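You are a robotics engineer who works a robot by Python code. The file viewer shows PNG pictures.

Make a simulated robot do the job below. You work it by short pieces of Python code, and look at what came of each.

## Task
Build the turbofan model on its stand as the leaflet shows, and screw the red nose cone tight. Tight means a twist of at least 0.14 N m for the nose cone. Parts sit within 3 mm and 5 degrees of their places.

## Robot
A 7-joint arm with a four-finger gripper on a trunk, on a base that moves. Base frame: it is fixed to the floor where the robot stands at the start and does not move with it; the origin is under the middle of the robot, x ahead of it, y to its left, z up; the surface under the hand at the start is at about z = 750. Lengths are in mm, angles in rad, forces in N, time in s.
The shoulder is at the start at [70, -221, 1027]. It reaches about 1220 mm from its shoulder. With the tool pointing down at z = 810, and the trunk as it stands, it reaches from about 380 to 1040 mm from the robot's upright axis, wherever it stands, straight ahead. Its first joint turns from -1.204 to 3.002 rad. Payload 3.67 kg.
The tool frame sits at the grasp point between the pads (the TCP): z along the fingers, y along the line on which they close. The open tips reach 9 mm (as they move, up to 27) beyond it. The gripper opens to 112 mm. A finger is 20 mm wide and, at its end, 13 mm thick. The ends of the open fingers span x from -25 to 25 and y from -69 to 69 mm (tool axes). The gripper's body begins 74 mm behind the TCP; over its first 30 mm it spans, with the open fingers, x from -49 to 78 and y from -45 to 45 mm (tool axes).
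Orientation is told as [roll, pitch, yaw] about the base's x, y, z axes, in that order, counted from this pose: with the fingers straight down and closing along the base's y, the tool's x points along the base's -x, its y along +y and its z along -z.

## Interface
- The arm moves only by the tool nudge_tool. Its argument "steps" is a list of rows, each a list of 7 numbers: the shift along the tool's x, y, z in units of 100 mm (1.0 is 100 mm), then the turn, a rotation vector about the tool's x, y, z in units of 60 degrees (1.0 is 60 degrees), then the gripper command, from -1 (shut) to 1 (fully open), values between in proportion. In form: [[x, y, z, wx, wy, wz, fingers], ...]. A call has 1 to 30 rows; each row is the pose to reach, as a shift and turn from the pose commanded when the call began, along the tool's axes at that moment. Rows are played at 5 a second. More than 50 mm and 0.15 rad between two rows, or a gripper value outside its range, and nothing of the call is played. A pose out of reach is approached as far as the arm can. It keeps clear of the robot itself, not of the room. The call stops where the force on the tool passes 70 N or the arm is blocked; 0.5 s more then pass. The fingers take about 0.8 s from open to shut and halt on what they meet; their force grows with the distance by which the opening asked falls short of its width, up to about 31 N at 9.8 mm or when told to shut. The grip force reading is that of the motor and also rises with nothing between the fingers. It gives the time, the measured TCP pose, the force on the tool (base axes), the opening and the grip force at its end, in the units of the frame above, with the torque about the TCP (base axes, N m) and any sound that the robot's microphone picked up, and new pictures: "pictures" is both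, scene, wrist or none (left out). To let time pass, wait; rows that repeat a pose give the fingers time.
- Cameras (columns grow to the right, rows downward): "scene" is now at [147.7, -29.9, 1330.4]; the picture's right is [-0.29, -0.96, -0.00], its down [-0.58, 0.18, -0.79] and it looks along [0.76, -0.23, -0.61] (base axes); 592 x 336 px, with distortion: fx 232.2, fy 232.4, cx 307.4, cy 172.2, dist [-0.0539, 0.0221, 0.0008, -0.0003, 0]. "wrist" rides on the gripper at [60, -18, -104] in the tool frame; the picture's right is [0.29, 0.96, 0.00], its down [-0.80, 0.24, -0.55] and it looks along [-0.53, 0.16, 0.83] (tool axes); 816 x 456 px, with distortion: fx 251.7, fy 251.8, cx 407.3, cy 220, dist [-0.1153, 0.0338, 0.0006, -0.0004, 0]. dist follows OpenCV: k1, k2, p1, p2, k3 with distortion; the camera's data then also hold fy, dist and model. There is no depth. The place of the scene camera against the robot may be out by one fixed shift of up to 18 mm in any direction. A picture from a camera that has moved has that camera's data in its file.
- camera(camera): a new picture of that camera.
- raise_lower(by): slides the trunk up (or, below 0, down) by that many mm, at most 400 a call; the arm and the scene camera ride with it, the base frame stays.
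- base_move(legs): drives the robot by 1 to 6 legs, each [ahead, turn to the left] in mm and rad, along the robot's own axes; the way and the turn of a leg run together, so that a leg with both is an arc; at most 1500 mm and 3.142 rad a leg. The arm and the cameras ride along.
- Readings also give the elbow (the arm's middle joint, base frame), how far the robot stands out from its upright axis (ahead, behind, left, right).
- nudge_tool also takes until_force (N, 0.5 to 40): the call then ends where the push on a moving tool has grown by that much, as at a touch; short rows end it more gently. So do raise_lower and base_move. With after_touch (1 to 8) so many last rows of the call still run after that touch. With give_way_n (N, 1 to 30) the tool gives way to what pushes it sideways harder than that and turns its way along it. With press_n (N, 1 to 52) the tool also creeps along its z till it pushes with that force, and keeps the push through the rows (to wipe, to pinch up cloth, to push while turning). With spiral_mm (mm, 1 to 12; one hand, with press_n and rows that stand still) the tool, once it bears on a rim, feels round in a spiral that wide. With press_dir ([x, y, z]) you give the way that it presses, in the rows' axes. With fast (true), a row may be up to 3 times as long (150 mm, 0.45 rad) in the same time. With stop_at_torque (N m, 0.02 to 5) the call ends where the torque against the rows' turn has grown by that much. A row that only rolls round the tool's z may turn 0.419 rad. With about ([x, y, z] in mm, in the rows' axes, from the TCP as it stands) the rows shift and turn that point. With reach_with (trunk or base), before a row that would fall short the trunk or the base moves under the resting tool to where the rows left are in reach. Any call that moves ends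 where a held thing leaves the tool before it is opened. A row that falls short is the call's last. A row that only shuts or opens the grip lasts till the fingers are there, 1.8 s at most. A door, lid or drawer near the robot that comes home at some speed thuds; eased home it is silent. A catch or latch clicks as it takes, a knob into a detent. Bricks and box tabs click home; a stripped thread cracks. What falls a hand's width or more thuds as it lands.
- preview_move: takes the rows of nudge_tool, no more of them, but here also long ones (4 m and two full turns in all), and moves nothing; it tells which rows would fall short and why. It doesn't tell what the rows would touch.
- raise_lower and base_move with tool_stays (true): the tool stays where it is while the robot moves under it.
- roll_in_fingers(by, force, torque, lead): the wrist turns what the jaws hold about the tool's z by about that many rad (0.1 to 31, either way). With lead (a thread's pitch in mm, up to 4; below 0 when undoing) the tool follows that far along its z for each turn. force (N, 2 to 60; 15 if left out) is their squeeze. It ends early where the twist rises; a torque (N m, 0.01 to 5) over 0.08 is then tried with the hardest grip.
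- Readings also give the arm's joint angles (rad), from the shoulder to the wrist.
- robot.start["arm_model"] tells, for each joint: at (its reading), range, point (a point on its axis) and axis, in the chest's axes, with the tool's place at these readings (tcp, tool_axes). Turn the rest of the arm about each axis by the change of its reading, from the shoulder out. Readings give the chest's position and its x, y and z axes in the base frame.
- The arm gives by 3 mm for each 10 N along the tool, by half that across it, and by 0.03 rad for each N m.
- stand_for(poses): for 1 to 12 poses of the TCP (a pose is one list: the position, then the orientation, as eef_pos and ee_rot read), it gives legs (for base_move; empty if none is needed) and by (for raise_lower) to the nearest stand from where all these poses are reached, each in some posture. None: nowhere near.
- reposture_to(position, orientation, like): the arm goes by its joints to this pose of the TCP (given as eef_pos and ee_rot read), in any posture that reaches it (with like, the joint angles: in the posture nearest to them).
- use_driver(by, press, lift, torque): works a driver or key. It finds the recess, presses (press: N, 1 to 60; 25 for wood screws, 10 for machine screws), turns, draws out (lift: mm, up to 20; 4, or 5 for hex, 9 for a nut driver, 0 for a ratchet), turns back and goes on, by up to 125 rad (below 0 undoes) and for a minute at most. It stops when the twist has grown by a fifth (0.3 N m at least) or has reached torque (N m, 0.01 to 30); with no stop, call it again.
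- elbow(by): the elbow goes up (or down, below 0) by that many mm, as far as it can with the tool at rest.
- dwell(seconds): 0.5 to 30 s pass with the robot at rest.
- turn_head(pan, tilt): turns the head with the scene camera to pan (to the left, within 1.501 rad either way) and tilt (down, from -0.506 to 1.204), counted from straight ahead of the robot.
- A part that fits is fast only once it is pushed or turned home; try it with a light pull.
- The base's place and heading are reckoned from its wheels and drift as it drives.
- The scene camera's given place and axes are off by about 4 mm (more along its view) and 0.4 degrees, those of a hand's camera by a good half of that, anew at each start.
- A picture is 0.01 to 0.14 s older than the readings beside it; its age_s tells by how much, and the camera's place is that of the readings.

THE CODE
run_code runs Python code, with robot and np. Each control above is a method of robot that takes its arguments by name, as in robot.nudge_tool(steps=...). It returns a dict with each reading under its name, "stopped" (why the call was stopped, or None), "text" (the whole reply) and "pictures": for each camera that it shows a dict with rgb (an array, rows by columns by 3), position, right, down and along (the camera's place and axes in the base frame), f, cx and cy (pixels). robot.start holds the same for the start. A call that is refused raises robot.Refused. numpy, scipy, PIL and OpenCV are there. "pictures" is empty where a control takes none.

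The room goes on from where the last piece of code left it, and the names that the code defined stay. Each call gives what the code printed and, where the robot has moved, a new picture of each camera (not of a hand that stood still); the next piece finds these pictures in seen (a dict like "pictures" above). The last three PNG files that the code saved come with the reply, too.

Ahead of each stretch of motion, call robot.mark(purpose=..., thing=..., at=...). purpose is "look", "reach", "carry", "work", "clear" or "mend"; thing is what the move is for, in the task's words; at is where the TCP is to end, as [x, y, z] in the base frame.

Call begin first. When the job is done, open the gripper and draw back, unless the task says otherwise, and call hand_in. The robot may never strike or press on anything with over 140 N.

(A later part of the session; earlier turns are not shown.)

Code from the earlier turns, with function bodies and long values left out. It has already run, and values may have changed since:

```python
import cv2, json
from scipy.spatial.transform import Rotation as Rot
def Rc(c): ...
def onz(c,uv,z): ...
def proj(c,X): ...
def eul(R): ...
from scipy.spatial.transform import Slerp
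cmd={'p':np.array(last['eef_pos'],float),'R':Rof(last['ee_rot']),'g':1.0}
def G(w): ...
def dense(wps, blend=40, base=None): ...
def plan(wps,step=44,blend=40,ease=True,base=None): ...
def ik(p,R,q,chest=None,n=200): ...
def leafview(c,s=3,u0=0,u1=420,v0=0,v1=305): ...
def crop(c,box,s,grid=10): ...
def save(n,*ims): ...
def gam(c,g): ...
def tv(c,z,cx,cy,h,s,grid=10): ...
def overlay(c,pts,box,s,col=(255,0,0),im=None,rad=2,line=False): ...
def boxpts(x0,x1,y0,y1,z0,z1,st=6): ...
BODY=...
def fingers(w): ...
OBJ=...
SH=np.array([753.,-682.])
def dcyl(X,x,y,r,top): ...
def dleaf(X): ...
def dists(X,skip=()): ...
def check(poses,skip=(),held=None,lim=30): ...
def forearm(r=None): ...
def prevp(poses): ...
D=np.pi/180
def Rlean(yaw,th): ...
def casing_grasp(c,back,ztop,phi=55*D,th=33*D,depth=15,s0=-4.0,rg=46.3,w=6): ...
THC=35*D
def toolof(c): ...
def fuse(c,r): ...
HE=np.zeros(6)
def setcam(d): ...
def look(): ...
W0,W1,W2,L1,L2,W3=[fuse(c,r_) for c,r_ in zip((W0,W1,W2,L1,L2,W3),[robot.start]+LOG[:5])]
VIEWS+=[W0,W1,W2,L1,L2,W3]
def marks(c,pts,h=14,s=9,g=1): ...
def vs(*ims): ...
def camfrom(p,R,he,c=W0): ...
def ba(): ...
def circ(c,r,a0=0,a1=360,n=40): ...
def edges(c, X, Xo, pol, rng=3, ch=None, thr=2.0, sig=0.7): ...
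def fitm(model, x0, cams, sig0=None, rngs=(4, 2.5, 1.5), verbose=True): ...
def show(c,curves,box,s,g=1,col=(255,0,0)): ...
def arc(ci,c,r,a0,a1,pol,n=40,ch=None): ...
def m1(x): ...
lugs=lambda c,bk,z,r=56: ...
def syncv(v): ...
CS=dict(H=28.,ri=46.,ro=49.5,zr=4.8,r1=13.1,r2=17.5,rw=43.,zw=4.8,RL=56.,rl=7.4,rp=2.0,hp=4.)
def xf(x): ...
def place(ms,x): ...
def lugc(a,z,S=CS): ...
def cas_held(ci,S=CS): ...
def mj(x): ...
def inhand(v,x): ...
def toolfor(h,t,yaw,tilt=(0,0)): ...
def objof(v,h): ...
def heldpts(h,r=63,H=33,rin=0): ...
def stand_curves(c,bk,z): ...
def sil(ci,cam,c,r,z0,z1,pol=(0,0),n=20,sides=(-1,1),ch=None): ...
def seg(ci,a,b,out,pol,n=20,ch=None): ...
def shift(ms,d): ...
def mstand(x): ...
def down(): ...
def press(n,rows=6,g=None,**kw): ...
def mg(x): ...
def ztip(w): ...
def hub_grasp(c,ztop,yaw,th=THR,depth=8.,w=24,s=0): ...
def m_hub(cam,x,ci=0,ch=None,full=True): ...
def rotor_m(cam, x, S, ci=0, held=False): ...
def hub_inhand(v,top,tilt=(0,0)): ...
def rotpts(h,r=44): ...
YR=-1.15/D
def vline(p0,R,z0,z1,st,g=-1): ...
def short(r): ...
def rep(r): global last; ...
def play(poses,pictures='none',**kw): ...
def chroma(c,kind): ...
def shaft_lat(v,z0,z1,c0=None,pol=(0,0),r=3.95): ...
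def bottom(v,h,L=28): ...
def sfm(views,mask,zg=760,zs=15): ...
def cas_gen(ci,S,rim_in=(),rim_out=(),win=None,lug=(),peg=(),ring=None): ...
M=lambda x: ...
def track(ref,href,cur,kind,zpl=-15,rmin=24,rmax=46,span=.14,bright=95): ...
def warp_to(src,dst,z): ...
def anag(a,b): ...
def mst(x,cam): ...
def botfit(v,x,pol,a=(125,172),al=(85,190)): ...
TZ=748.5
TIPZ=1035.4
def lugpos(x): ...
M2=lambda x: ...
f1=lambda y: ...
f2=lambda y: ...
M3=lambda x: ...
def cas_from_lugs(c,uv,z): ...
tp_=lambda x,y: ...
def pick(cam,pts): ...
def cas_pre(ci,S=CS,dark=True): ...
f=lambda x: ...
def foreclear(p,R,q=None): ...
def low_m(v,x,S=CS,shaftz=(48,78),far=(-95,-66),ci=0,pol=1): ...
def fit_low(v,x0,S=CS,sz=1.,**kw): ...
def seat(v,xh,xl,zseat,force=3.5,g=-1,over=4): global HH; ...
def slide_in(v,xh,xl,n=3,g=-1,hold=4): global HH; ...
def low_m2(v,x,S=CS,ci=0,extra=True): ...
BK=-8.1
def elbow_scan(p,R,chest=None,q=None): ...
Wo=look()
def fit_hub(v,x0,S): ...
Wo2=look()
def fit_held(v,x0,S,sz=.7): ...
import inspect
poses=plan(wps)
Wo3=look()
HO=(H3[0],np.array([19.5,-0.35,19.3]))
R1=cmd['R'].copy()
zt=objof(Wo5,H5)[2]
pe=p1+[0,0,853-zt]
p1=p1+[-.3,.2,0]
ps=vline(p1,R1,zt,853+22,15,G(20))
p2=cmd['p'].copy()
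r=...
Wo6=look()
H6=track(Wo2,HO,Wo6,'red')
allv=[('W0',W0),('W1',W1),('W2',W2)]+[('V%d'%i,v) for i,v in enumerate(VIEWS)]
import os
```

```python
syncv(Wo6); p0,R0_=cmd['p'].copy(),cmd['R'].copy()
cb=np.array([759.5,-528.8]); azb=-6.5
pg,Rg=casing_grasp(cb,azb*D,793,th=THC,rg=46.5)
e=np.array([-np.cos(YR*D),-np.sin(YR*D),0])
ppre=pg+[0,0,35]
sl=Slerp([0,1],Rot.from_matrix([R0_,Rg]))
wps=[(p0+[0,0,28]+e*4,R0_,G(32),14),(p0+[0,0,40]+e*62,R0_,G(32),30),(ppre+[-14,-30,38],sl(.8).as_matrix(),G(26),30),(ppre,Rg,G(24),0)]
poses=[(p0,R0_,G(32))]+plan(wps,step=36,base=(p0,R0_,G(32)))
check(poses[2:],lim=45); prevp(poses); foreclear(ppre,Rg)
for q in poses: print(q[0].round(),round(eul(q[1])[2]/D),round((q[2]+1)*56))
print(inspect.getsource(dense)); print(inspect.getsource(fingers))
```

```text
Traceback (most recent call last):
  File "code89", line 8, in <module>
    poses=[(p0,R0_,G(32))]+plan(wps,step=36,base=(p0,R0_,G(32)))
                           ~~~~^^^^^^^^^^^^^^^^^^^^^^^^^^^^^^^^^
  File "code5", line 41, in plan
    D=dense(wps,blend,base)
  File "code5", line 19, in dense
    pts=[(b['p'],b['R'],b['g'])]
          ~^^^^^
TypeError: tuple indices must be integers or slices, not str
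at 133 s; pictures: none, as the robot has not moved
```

```python
poses=[(p0,R0_,G(32))]+plan(wps,step=36,base=dict(p=p0,R=R0_,g=G(32)))
check(poses[2:],lim=45); prevp(poses); foreclear(ppre,Rg)
for q in poses: print(q[0].round(),round(eul(q[1])[2]/D),round((q[2]+1)*56))
print(BODY.min(0),BODY.max(0))
```

```text
clear: {'shaft': (10, 0.0), 'stack': (18, 0.0), 'black': (14, 7.0)} wrist-shoulder 675 708 rows 8
every row is in reach
forearm-leaflet predicted 84 elbow [ 428.8 -566.5 1398.8]
[ 759. -688.  880.] -66 32
[ 758. -685.  897.] -66 32
[ 747. -662.  913.] -66 32
[ 739. -631.  916.] -65 32
[ 746. -600.  910.] -60 30
[ 758. -572.  901.] -55 29
[ 770. -543.  892.] -50 27
[ 781. -517.  876.] -45 25
[ 788. -502.  857.] -43 24
[ 791. -495.  849.] -42 24
[ -49.8  -49.9 -271.7] [ 90.   49.9 -74. ]
at 133 s; pictures: scene, wrist
```

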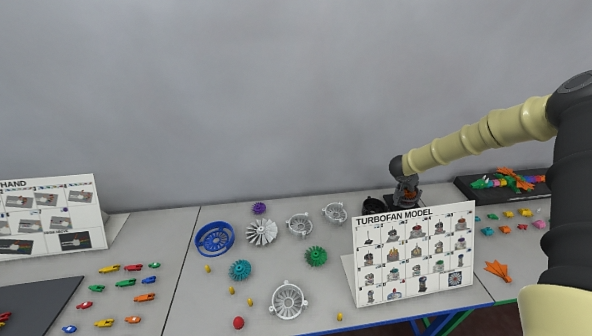

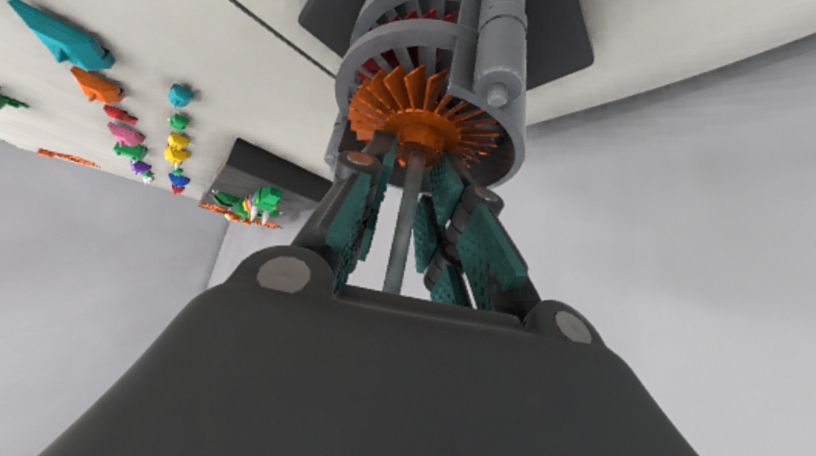

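```python
robot.mark(purpose='clear',thing='orange rotor',at=[float(v) for v in poses[3][0]])
r=play(poses[:1])
robot.mark(purpose='reach',thing='black casing',at=[float(v) for v in ppre])
r=play(poses[1:])
Wb=look()
save('a.png',crop(gam(Wb,.5),(200,0,600,260),3))
```

```text
t 133.4 pos [760.4, -685.8, 879.7] F [0.3, 0.6, -0.7] mF [0.48, -0.33, -0.04] T [-0.02, 0.0, -0.01] w 32.1 gf 0.0 q7 2.168 elbz 1396.3 
t 136.1 pos [792.9, -493.2, 846.8] F [0.8, -0.9, 0.8] mF None T [-0.04, -0.03, 0.0] w 24.4 gf 0.0 q7 2.094 elbz 1399.4
at 136 s; pictures: scene, wrist, a.png
```

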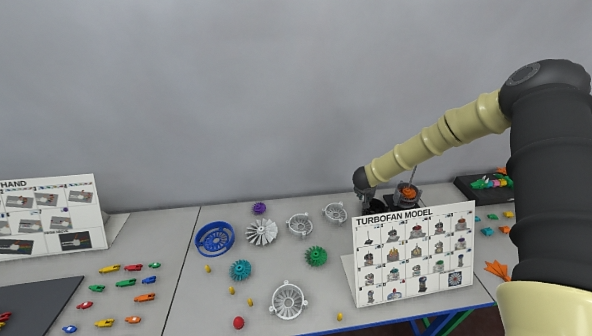

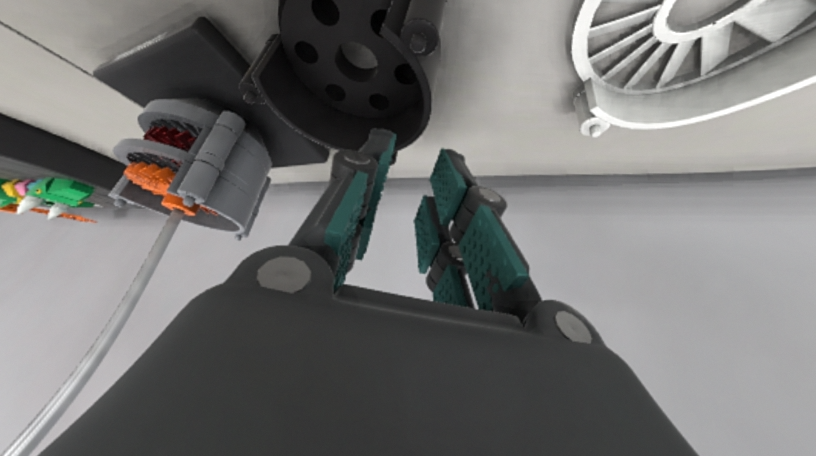

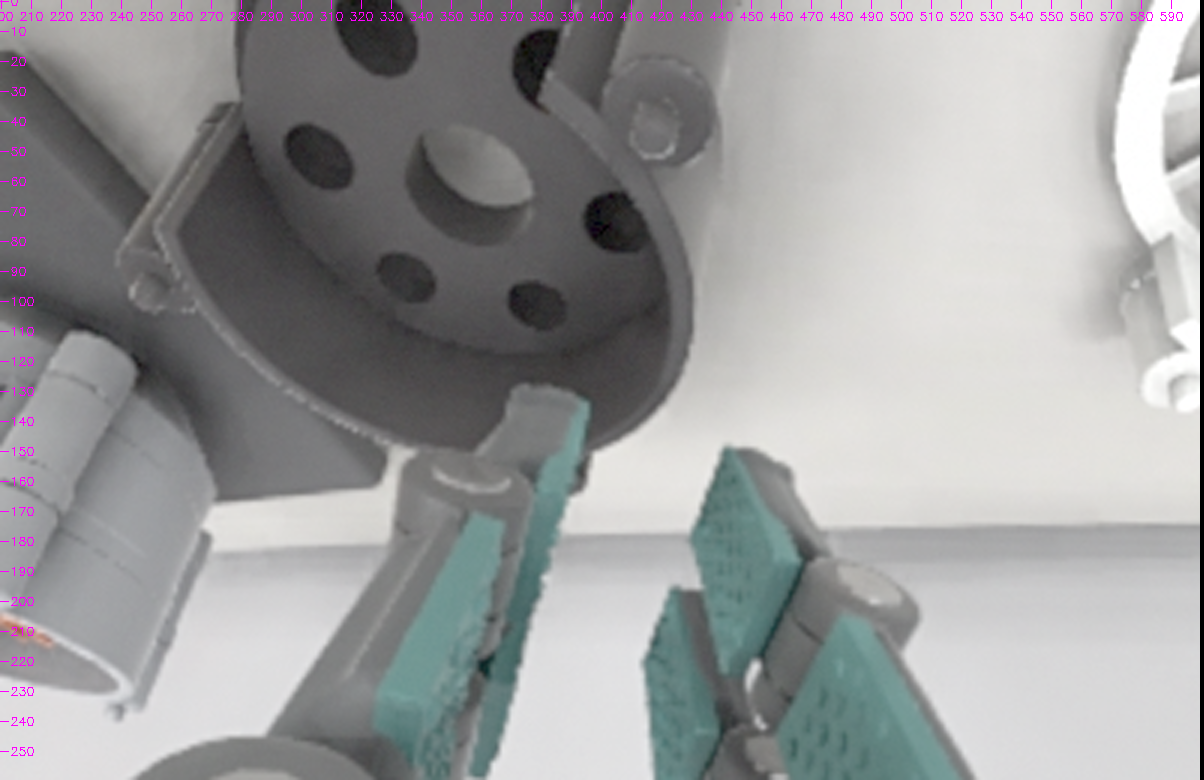

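```python
BS=dict(CS); BS.update(H=44.,zf=10.,rh=6.3,RH=31.)
def blk(ci,S,holes=(180,-120,-60,0,60),pre=True):
    H=S['H']
    o=[arc(ci,(0,0,H),S['ri'],-120,-15,1,35),arc(ci,(0,0,H),S['ri'],25,122,1,35),arc(ci,(0,0,H),S['ro'],-40,-15,1,10),arc(ci,(0,0,H),S['ro'],20,70,1,20),
       arc(ci,lugc(110,H,S),S['rl'],20,130,1,14),arc(ci,lugc(110,H+S['hp'],S),S['rp'],0,360,0,14),
       arc(ci,(0,0,S['zf']),S['r1'],150,260,-1,16),arc(ci,(0,0,S['zf']),S['r1'],-70,20,0,16),arc(ci,(0,0,0),S['r1'],-70,20,-1,16),
       arc(ci,(0,0,S['zf']),S['ro'],-170,-135,1,14)]
    for a in holes:
        c=(S['RH']*np.cos(a*D),S['RH']*np.sin(a*D),S['zf'])
        o.append(arc(ci,c,S['rh'],*((0,360) if a not in(60,180) else ((120,330) if a==60 else (-100,100))),1,20))
    return o
Wbg=gam(Wb,.5)
def fb(x): 
    S=dict(BS,H=x[3],zf=x[4],rh=x[5],RH=x[6]); return place(blk(0,S),[x[0],x[1],TZ,x[2],0,0])
x0=[759.5,-528.8,-6.5,44,10,6.3,31]
save('b.png',show(Wb,[m[1] for m in fb(x0)],(230,0,450,170),5,.5))
xb=fitm(fb,x0,[Wbg],[3,3,3,3,3,1,2],rngs=(6,4,2.5,1.5))
save('a.png',show(Wb,[m[1] for m in fb(xb)],(230,0,450,170),5,.5))
```

```text
fit [761.33, -528.84, -5.89, 45.84, 13.87, 7.16, 31.13] sd [0.06, 0.06, 0.06, 0.09, 0.11, 0.04, 0.06] med res 0.24 n [31, 35, 3, 20, 10, 13, 3, 15, 16, 0, 20, 20, 20, 20, 19]
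at 136 s; pictures: b.png, a.png
```

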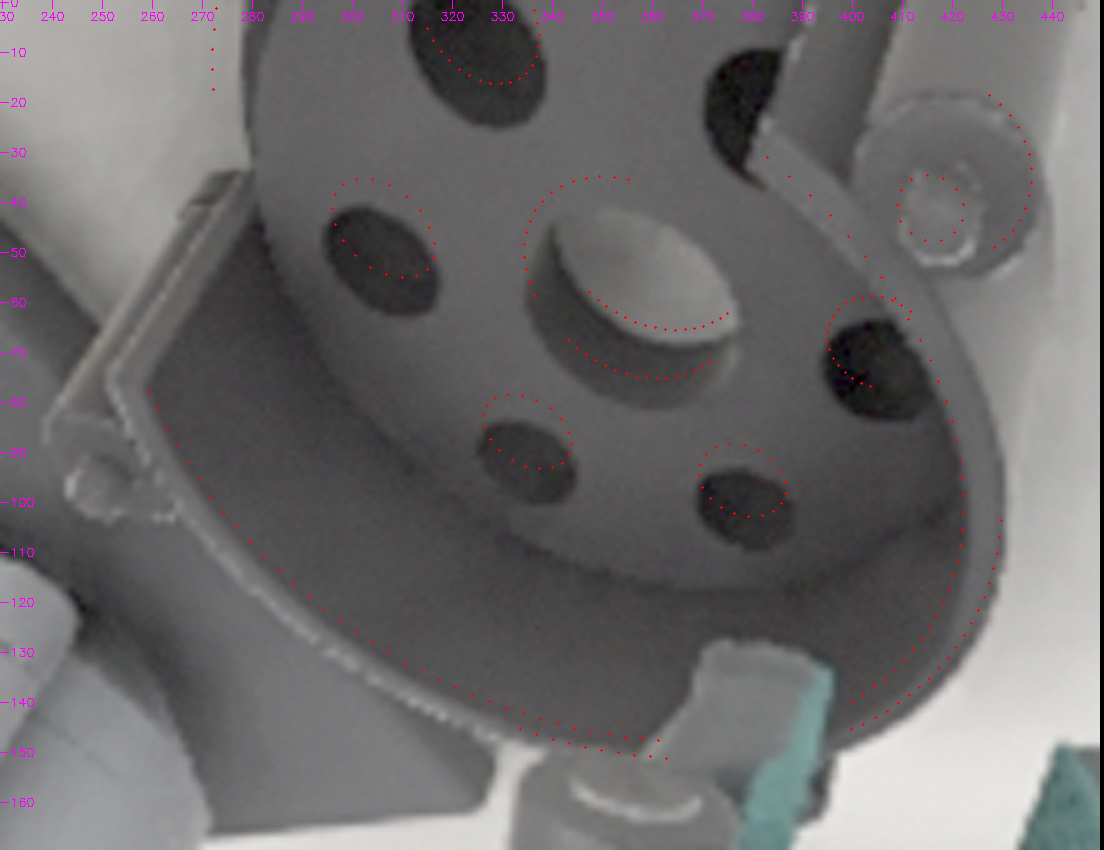

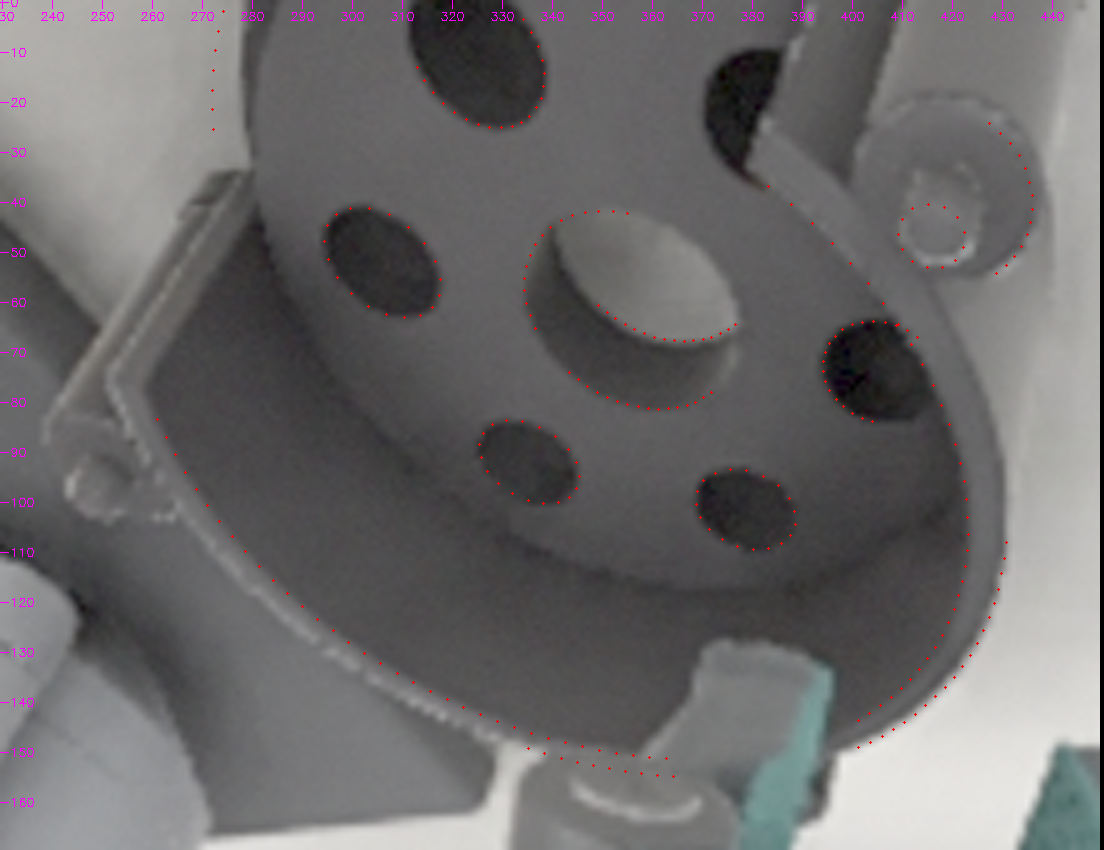

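```python
BS.update(H=46.,zf=14.,rh=7.15,RH=31.05)
syncv(Wb)
pg,Rg=casing_grasp(xb[:2],xb[2]*D,TZ+46,th=THC,rg=46.5)
print(pg-cmd['p'])
robot.mark(purpose='reach',thing='black casing',at=[float(v) for v in pg])
r=play([(pg+[0,0,20],Rg,G(22)),(pg+[0,0,6],Rg,G(20)),(pg,Rg,G(20)),(pg,Rg,-1)])
Wb2=look()
def blk_held(ci,S):
    H=S['H']
    o=[arc(ci,(0,0,H),S['ri'],-120,-12,1,35),arc(ci,(0,0,H),S['ri'],78,122,1,16),arc(ci,(0,0,H),S['ro'],-40,-20,1,6),
       arc(ci,lugc(110,H,S),S['rl'],30,130,1,14),arc(ci,lugc(110,H+S['hp'],S),S['rp'],0,360,0,14),
       arc(ci,(0,0,S['zf']),S['r1'],150,260,-1,16),arc(ci,(0,0,S['zf']),S['r1'],-70,0,0,12)]
    for a in (180,-120,-60,120):
        c=(S['RH']*np.cos(a*D),S['RH']*np.sin(a*D),S['zf'])
        o.append(arc(ci,c,S['rh'],*((0,360) if a!=120 else (150,330)),1,24))
    return o
fh=lambda x:place(blk_held(0,BS),x)
xh=fitm(fh,[xb[0],xb[1],TZ,xb[2],0,0],[gam(Wb2,.5)],[3,3,1,3,2,2],rngs=(5,3,2,1.5))
save('a.png',show(Wb2,[m[1] for m in fh(xh)],(210,0,490,200),4,.5))
```

```text
[  0.9  -1.2 -32.4]
t 137.9 pos [793.3, -496.2, 815.5] F [-0.6, 0.1, -0.3] mF None T [0.04, -0.05, -0.02] w 6.2 gf 30.8 q7 2.124 elbz 1377.5 
fit [759.83, -531.9, 750.31, -4.38, -2.16, 1.72] sd [0.07, 0.15, 0.12, 0.07, 0.1, 0.1] med res 0.18 n [33, 1, 6, 11, 12, 4, 12, 24, 24, 24, 22]
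at 138 s; pictures: scene, wrist, a.png
```

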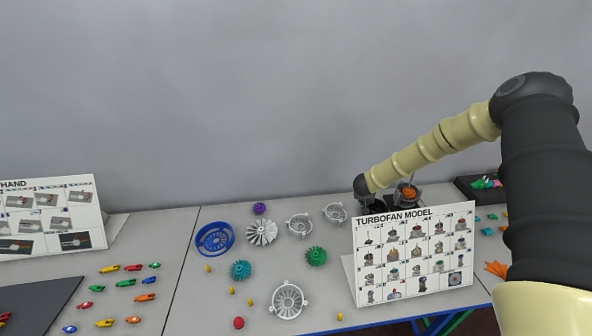

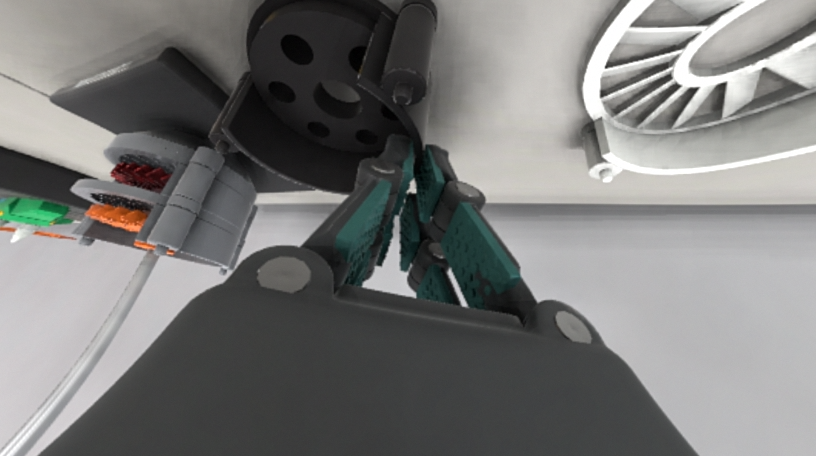

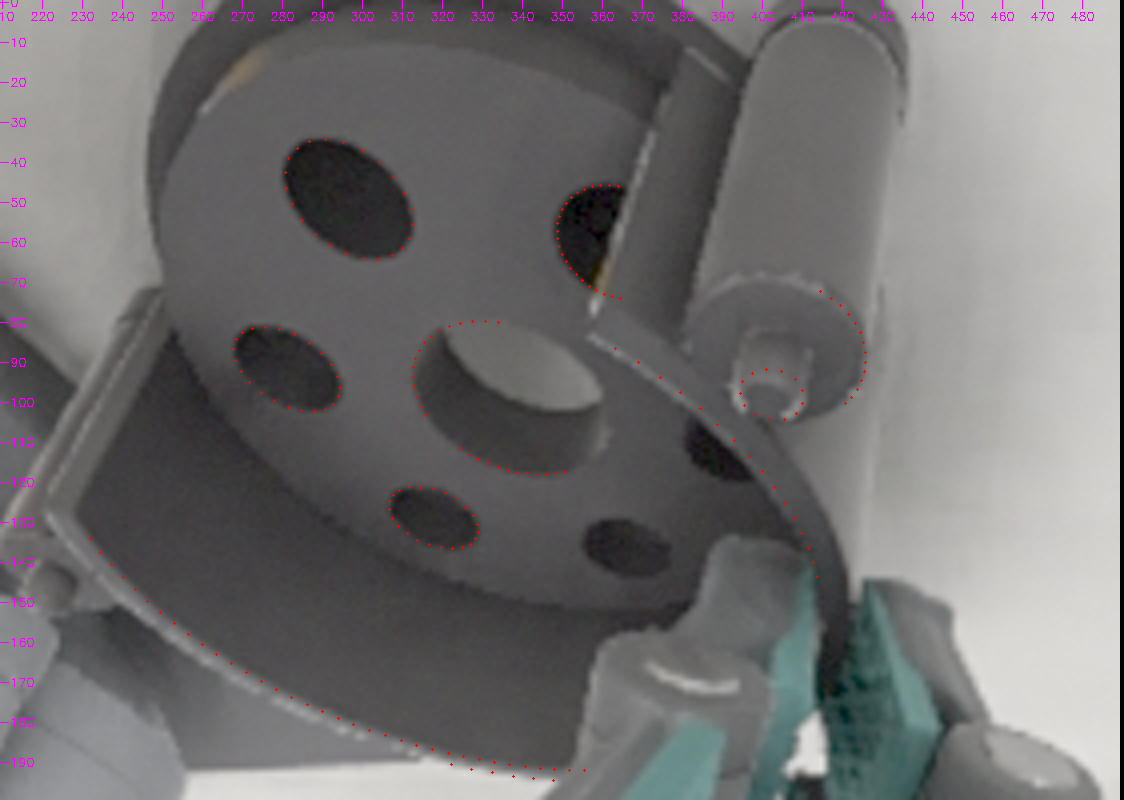

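```python
syncv(Wb2); HB=inhand(Wb2,xh); OBJ.pop('black',None)
p0,R0_=cmd['p'].copy(),cmd['R'].copy()
Z2=853.
pT,RT=toolfor(HB,[SH[0],SH[1],1066],BK); pL,_=toolfor(HB,[SH[0],SH[1],Z2+17],BK)
wps=[(p0+[0,0,60],RT,-1,30),(np.r_[pT[0],pT[1]+105,pT[2]+5],RT,-1,60),(pT+[0,0,5],RT,-1,22),(pT+[0,0,-30],RT,-1,0)]
poses=plan(wps,step=44,ease=False); 
poses=[(p0+[0,0,18],Slerp([0,1],Rot.from_matrix([R0_,RT]))(.3).as_matrix(),-1)]+poses
ps2=vline(poses[-1][0],RT,poses[-1][0][2],pL[2]+12,34)+[(pL,RT,-1)]
def holeclear(poses,h,rin=13.2,H=46,r=63):
    # distance of the held casing's floor to the shaft, along the path
    m=1e9
    for A,B in zip(poses,poses[1:]):
        for u in np.linspace(0,1,10):
            p=(1-u)*A[0]+u*B[0]; t=p+A[1]@h[1]; d=np.hypot(*(t[:2]-SH)); dz=t[2]-TIPZ
            lat=max(rin-4-d,d-r-4); c=np.hypot(max(lat,0),max(dz,0)) if (lat>0 or dz>0) else max(lat,dz)
            if c<m: m=c;w=(d,dz)
    print('floor-shaft clearance',round(m,1),np.round(w,1))
holeclear(poses+ps2,HB); check(poses+ps2,lim=40); prevp(poses+ps2); foreclear(pL,RT)
for q in poses+ps2: print((q[0]+q[1]@HB[1]).round())
```

```text
floor-shaft clearance 9.0 [1.4 4.4]
clear: {'shaft': (9, 15.3)} wrist-shoulder 665 727 rows 18
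every row is in reach
forearm-leaflet predicted 139 elbow [ 337.6 -625.2 1437.7]
[ 760. -531.  768.]
[ 760. -529.  790.]
[ 760. -532.  829.]
[ 760. -539.  869.]
[ 759. -547.  908.]
[ 759. -555.  948.]
[ 759. -563.  988.]
[ 759. -571. 1027.]
[ 759. -593. 1060.]
[ 759. -632. 1071.]
[ 759. -672. 1071.]
[ 759. -685. 1036.]
[ 759. -685. 1005.]
[ 759. -685.  974.]
[ 759. -685.  944.]
[ 759. -685.  913.]
[ 759. -685.  882.]
[ 759. -685.  870.]
at 138 s; pictures: scene, wrist
```

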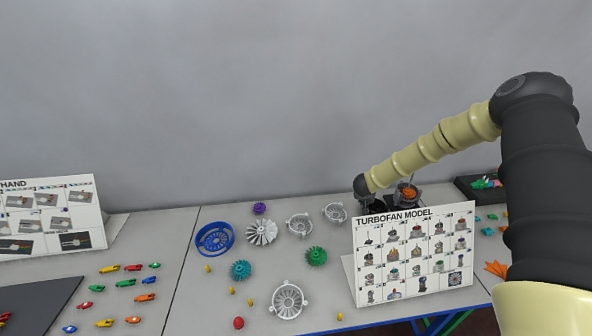

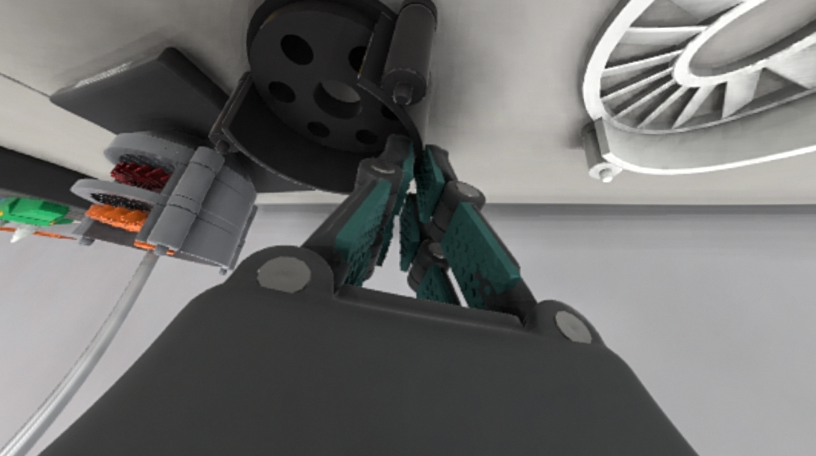

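```python
T=lambda y,z:(toolfor(HB,[SH[0],SH[1]+y,z],BK)[0],RT,-1)
path=poses[:8]+[T(92,1060),T(56,1074),T(22,1074),T(4,1066),T(0,1052),T(0,1030),T(0,998),T(0,962),T(0,926),T(0,896),T(0,877),T(0,870)]
holeclear(path,HB)
robot.mark(purpose='carry',thing='black casing',at=[float(v) for v in toolfor(HB,[SH[0],SH[1],Z2],BK)[0]])
r=play(path)
Wb3=look()
x0=objof(Wb3,HB)
xh=fitm(fh,x0,[gam(Wb3,.5)],[1,1,1,1,1,1],rngs=(4,3,2,1.5)); print(x0.round(2))
xl,cur=fit_low(Wb3,[SH[0],SH[1],823,BK])
save('a.png',show(Wb3,[m[1] for m in fh(xh)]+[m[1] for m in cur],(210,0,490,260),4,.5))
```

```text
floor-shaft clearance 9.2 [  0.  -16.1]
t 142.3 pos [792.4, -650.8, 937.7] F [0.4, 1.0, -0.9] mF None T [0.02, -0.04, 0.0] w 6.2 gf 30.9 q7 1.709 elbz 1423.3 
fit [759.17, -681.12, 872.22, -7.8, 0.6, -1.24] sd [0.07, 0.17, 0.14, 0.09, 0.08, 0.1] med res 0.27 n [30, 14, 0, 11, 7, 1, 6, 24, 24, 10, 22]
[ 759.2 -682.2  870.7   -8.1   -0.2   -0.1]
fit [759.65, -684.02, 822.53, -10.73] sd [0.27, 0.42, 1.01, 0.36] med res 0.1 n [0, 6, 1, 3, 0, 9, 6]
at 142 s; pictures: scene, wrist, a.png
```

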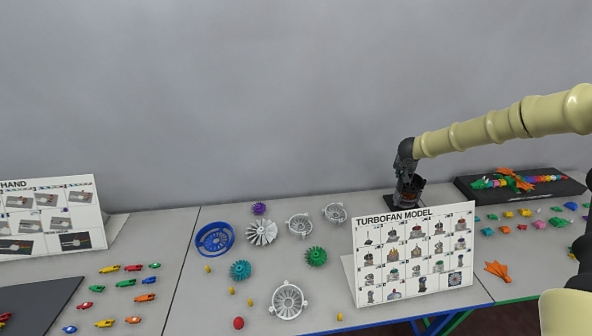

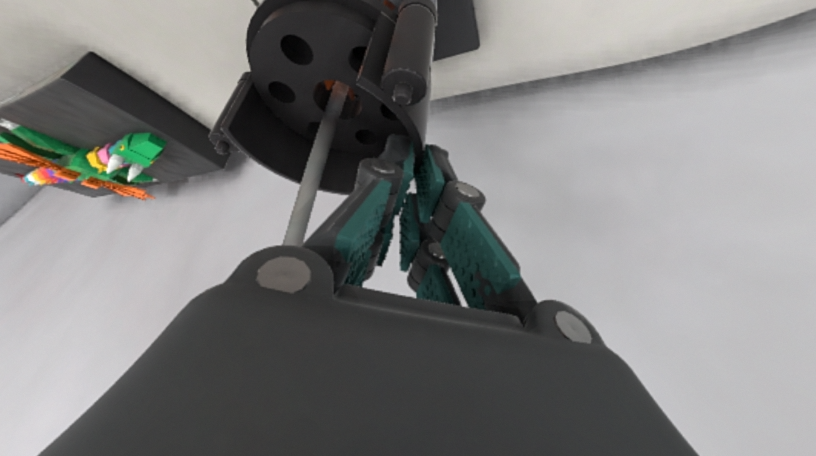

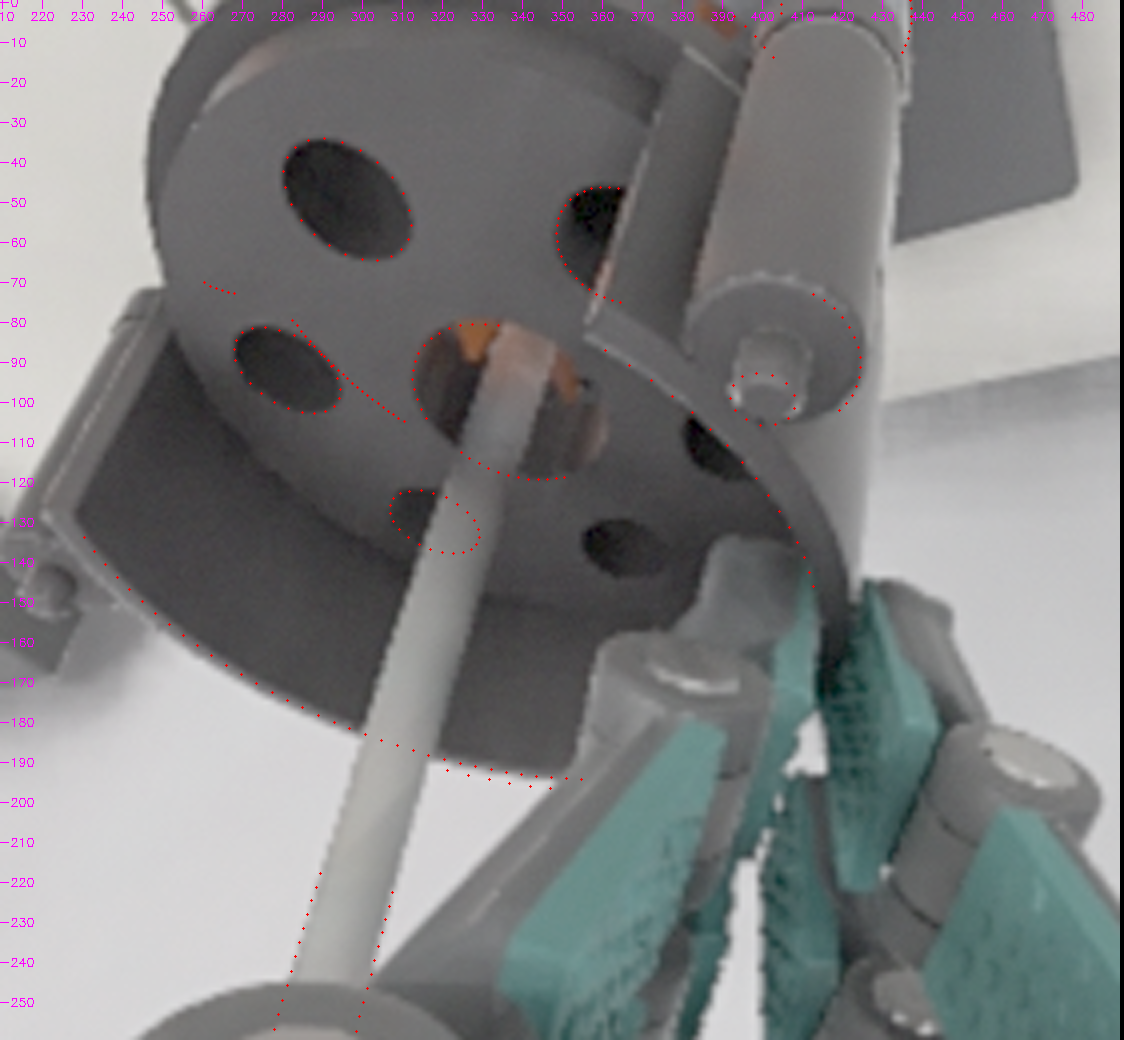

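```python
def blk_held2(ci,S,light=True):
    H=S['H']
    o=[arc(ci,(0,0,H),S['ri'],78,122,0,16),
       arc(ci,lugc(110,H,S),S['rl'],30,130,1,14),arc(ci,lugc(110,H+S['hp'],S),S['rp'],0,360,0,14),
       arc(ci,(0,0,S['zf']),S['r1'],150,260,-1 if not light else 0,16)]
    if light: o+=[arc(ci,(0,0,H),S['ro'],-98,-52,1,25),arc(ci,(0,0,H),S['ro'],-34,-22,1,6)]
    else: o+=[arc(ci,(0,0,H),S['ro'],-42,-20,1,10),arc(ci,(0,0,S['zf']),S['r1'],-70,0,0,12)]
    for a in (180,-120,0,120)+(() if light else (-60,)):
        c=(S['RH']*np.cos(a*D),S['RH']*np.sin(a*D),S['zf'])
        o.append(arc(ci,c,S['rh'],*((0,360) if a!=120 else (150,330)),1,24))
    o.append(arc(ci,(0,0,6),S['ro'],205,232,1,16))
    return o
g3=gam(Wb3,.5); g2=gam(Wb2,.5); g2=dict(g2); 
for k in('position','right','down','along'): g2[k]=Wb3[k]
f2=lambda x:place(blk_held2(0,BS,True)+blk_held2(1,BS,False),x)
xh=fitm(f2,x0,[g3,g2],[2,2,2,2,2,2],rngs=(3,2,1.5))
xa=fitm(lambda x:place(blk_held2(0,BS,True),x),x0,[g3],[2,2,2,2,2,2],rngs=(3,2,1.5))
# shaft: both edges over a long stretch
xs=fitm(lambda x:sil(0,Wb3,x[:2],3.95,905,940,(-1,-1))+sil(0,Wb3,x[:2],3.95,958,992,(1,1)),SH,[g3],[3,3])
save('a.png',show(Wb3,[m[1] for m in f2(xh) if m[0]==0]+[m[1] for m in sil(0,Wb3,xs,3.95,905,940)+sil(0,Wb3,xs,3.95,958,992)],(210,0,490,260),4,.5))
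print(Wb3['position'],Wb3['tp'],cmd['p'])
```

```text
fit [759.26, -682.0, 870.8, -7.85, 0.45, -0.36] sd [0.04, 0.09, 0.08, 0.05, 0.05, 0.05] med res 0.23 n [15, 12, 9, 12, 23, 6, 24, 24, 19, 22, 16, 15, 12, 8, 3, 10, 12, 24, 24, 24, 23, 24, 16]
fit [759.26, -682.09, 870.78, -7.86, 0.41, -0.32] sd [0.06, 0.14, 0.11, 0.08, 0.07, 0.07] med res 0.22 n [15, 11, 9, 12, 23, 6, 24, 24, 19, 22, 16]
fit [759.07, -683.17] sd [0.41, 0.66] med res 0.03 n [19, 19, 6, 4]
[ 699.4 -588.   989.1] [ 791.5 -650.3  938.3] [ 791.5 -653.2  937.7]
at 142 s; pictures: a.png
```

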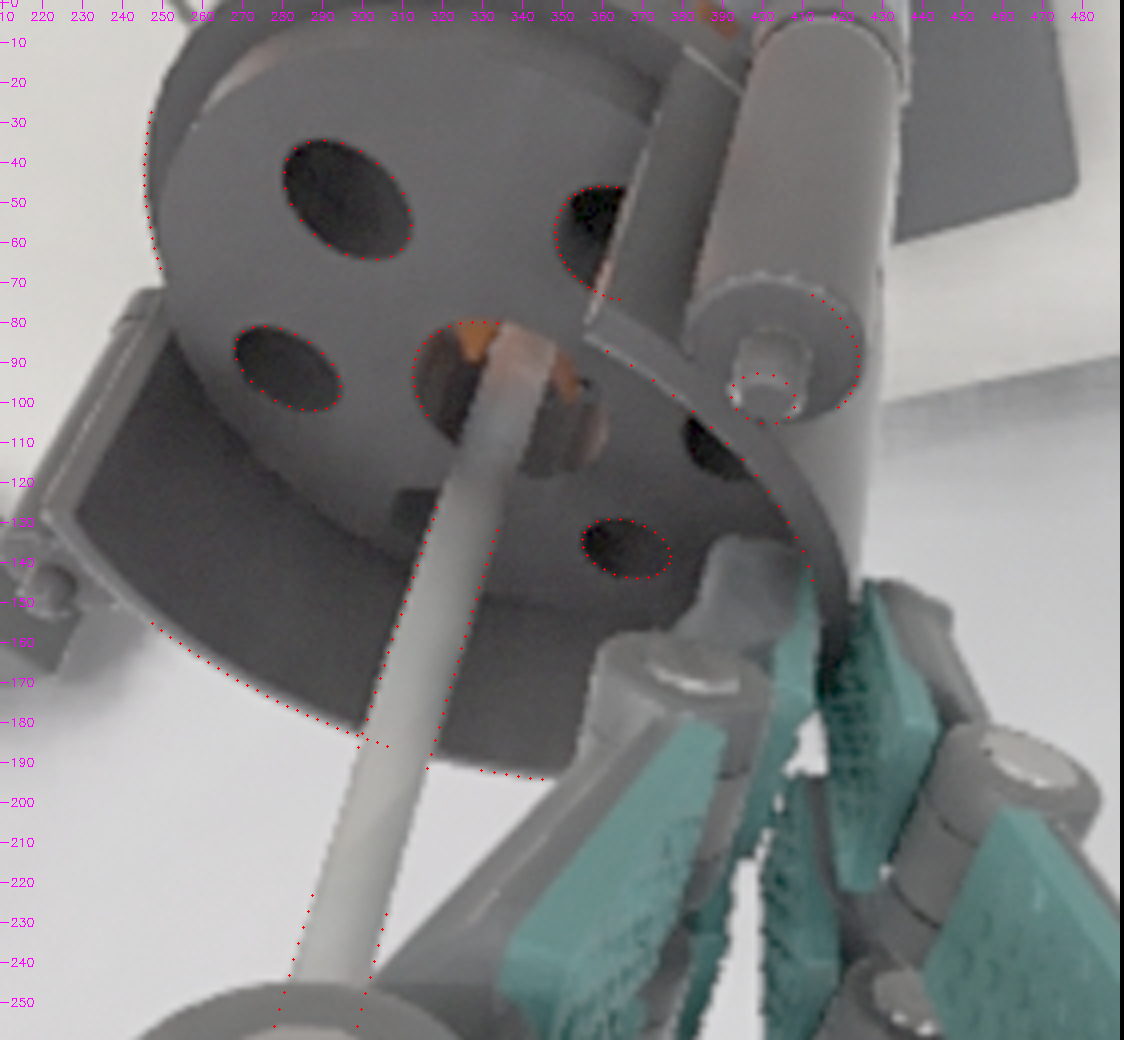

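```python
syncv(Wb3); HB=inhand(Wb3,xh)
p1,R1=toolfor(HB,[759.55,-684.1,860.5],BK)
r=play([(p1+[0,0,3],R1,-1),(p1,R1,-1)])
Wb4=look(); print(objof(Wb4,HB).round(2))
c,d=shaft_lat(gam(Wb4,.5),900,930,pol=(-1,-1))
```

```text
t 143.2 pos [792.4, -653.1, 928.4] F [0.1, -0.4, -1.4] mF None T [0.06, -0.07, -0.02] w 6.2 gf 30.0 q7 1.721 elbz 1417.7 
[ 759.6 -684.9  861.5   -8.1    0.     0. ]
shaft lateral 0.76 r 4.12 -> [ 759.7 -684.4] view dir [0.52, -0.85]
at 143 s; pictures: scene, wrist
```

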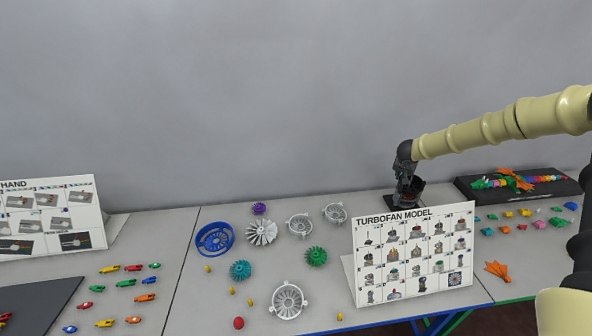

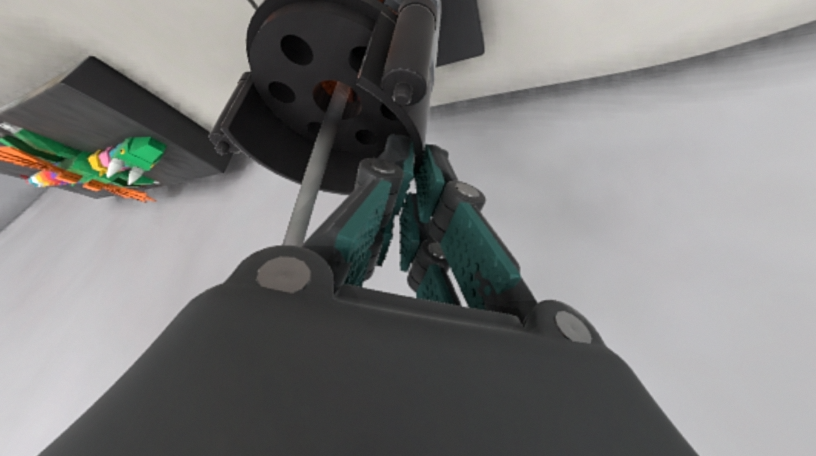

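```python
robot.mark(purpose='work',thing='black casing',at=[float(v) for v in Wb4['tp']+[0,0,-8.5]])
r=press(5,rows=2,spiral_mm=2)
print(r['text'][-420:])
Wb5=look(); x0=objof(Wb5,HB); print(x0.round(2))
xa=fitm(lambda x:place(blk_held2(0,BS,True),x),x0,[gam(Wb5,.5)],[2,2,2,2,2,2],rngs=(3,2,1.5))
save('a.png',show(Wb5,[m[1] for m in place(blk_held2(0,BS,True),xa)],(210,0,490,260),4,.5))
```

```text
t 161.0 pos [792.3, -653.4, 919.8] F [1.5, 1.9, 5.7] mF [0.34, 0.87, 3.5] T [0.13, -0.08, 0.07] w 6.2 gf 30.7 q7 1.761 elbz 1420.0 
    {'the tool went since the first touch': [-1.0, -0.4, -0.2]}
 [344.0, -631.4, 1420.0]
joints allow a turn about the tool's z of: [1.396, -6.109]
the tool went since the first touch: [-1.0, -0.4, -0.2]
trunk travel left (down, up): [-692.0, 148.0]
robot x, y, heading: [-0.3, -0.3, 0.002]
stands out: [828.0, 280.0, 300.0, 720.0]
chest position: [0.4, -0.8, 1245.8]
chest axes: [[1.0, 0.0002, 0.0001], [-0.0002, 1.0, 0.0004], [-0.0001, -0.0004, 1.0]]
head pan, tilt: [-0.293, 0.653]
[ 759.2 -685.3  852.4   -8.7   -0.1    0. ]
fit [759.41, -685.56, 852.59, -8.55, -0.11, 0.14] sd [0.05, 0.14, 0.11, 0.08, 0.07, 0.07] med res 0.22 n [16, 11, 9, 15, 23, 6, 24, 24, 21, 23, 16]
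at 161 s; pictures: scene, wrist, a.png
```

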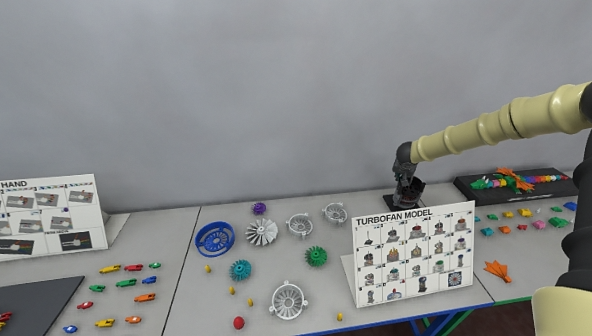

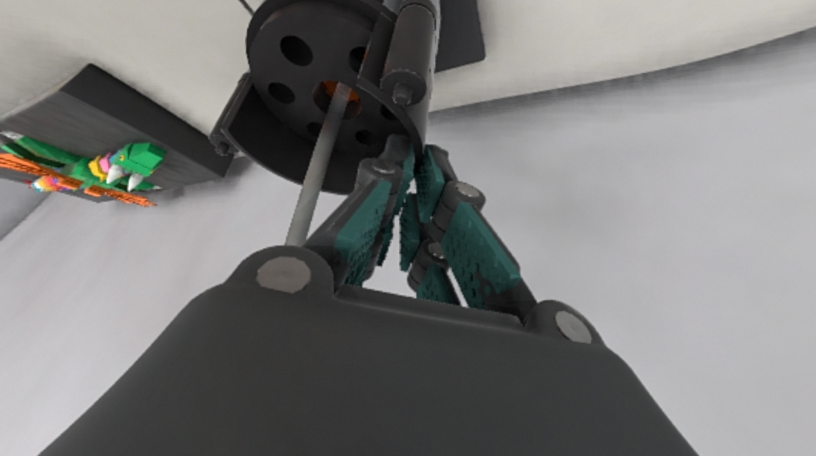

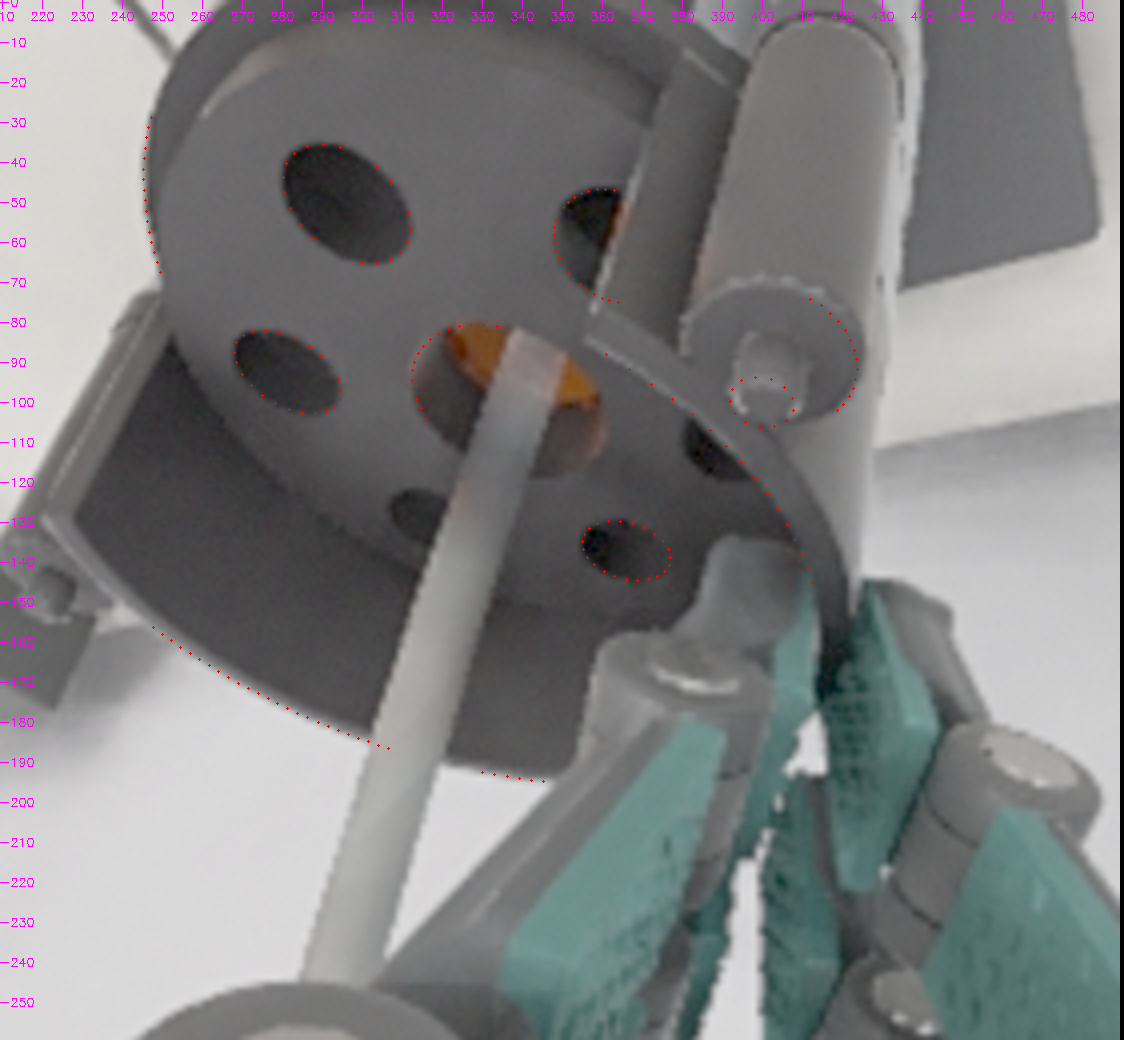

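```python
ct=camfrom(np.zeros(3),np.eye(3),HE)
def planeimg(v,x,y0,y1,z0,z1,s=9,g=.5):
    Y,Z=np.meshgrid(np.arange(y0,y1,1/s),np.arange(z1,z0,-1/s))
    uv=proj(ct,np.c_[np.full(Y.size,x),Y.ravel(),Z.ravel()]).reshape(*Y.shape,2).astype(np.float32)
    im=np.ascontiguousarray(cv2.remap(gam(v,g)['rgb'],uv[...,0],uv[...,1],cv2.INTER_CUBIC))
    for y in range(-(-y0//10)*10,y1,10):
        X=int((y-y0)*s); cv2.line(im,(X,0),(X,im.shape[0]),(255,0,255),1); cv2.putText(im,str(y),(X+2,14),0,.45,(255,0,255),1)
    for z in range(-(-z0//10)*10,z1,10):
        Yy=int((z1-z)*s); cv2.line(im,(0,Yy),(im.shape[1],Yy),(255,0,255),1); cv2.putText(im,str(z),(2,Yy-2),0,.45,(255,0,255),1)
    return im
print(ct['position'],Wo['r']['grip_width'],Wb['r']['grip_width'],L1['r']['grip_width'] if 'r' in L1 else None)
save('a.png',planeimg(Wb,25,-45,45,-70,35,8),planeimg(Wo3,25,-45,45,-70,35,8))
save('b.png',planeimg(L1,25,-45,45,-70,35,8),planeimg(Wb,-5,-45,45,-70,35,8))
print(onz(Wb2,[(300,204),(500,203),(800,203)],TZ))
```

```text
[  60.2  -17.5 -105. ] 41.5 24.4 None
[[ 886.1 -715.   748.5]
 [ 922.1 -470.8  748.5]
 [ 952.2 -269.4  748.5]]
at 161 s; pictures: a.png, b.png
```

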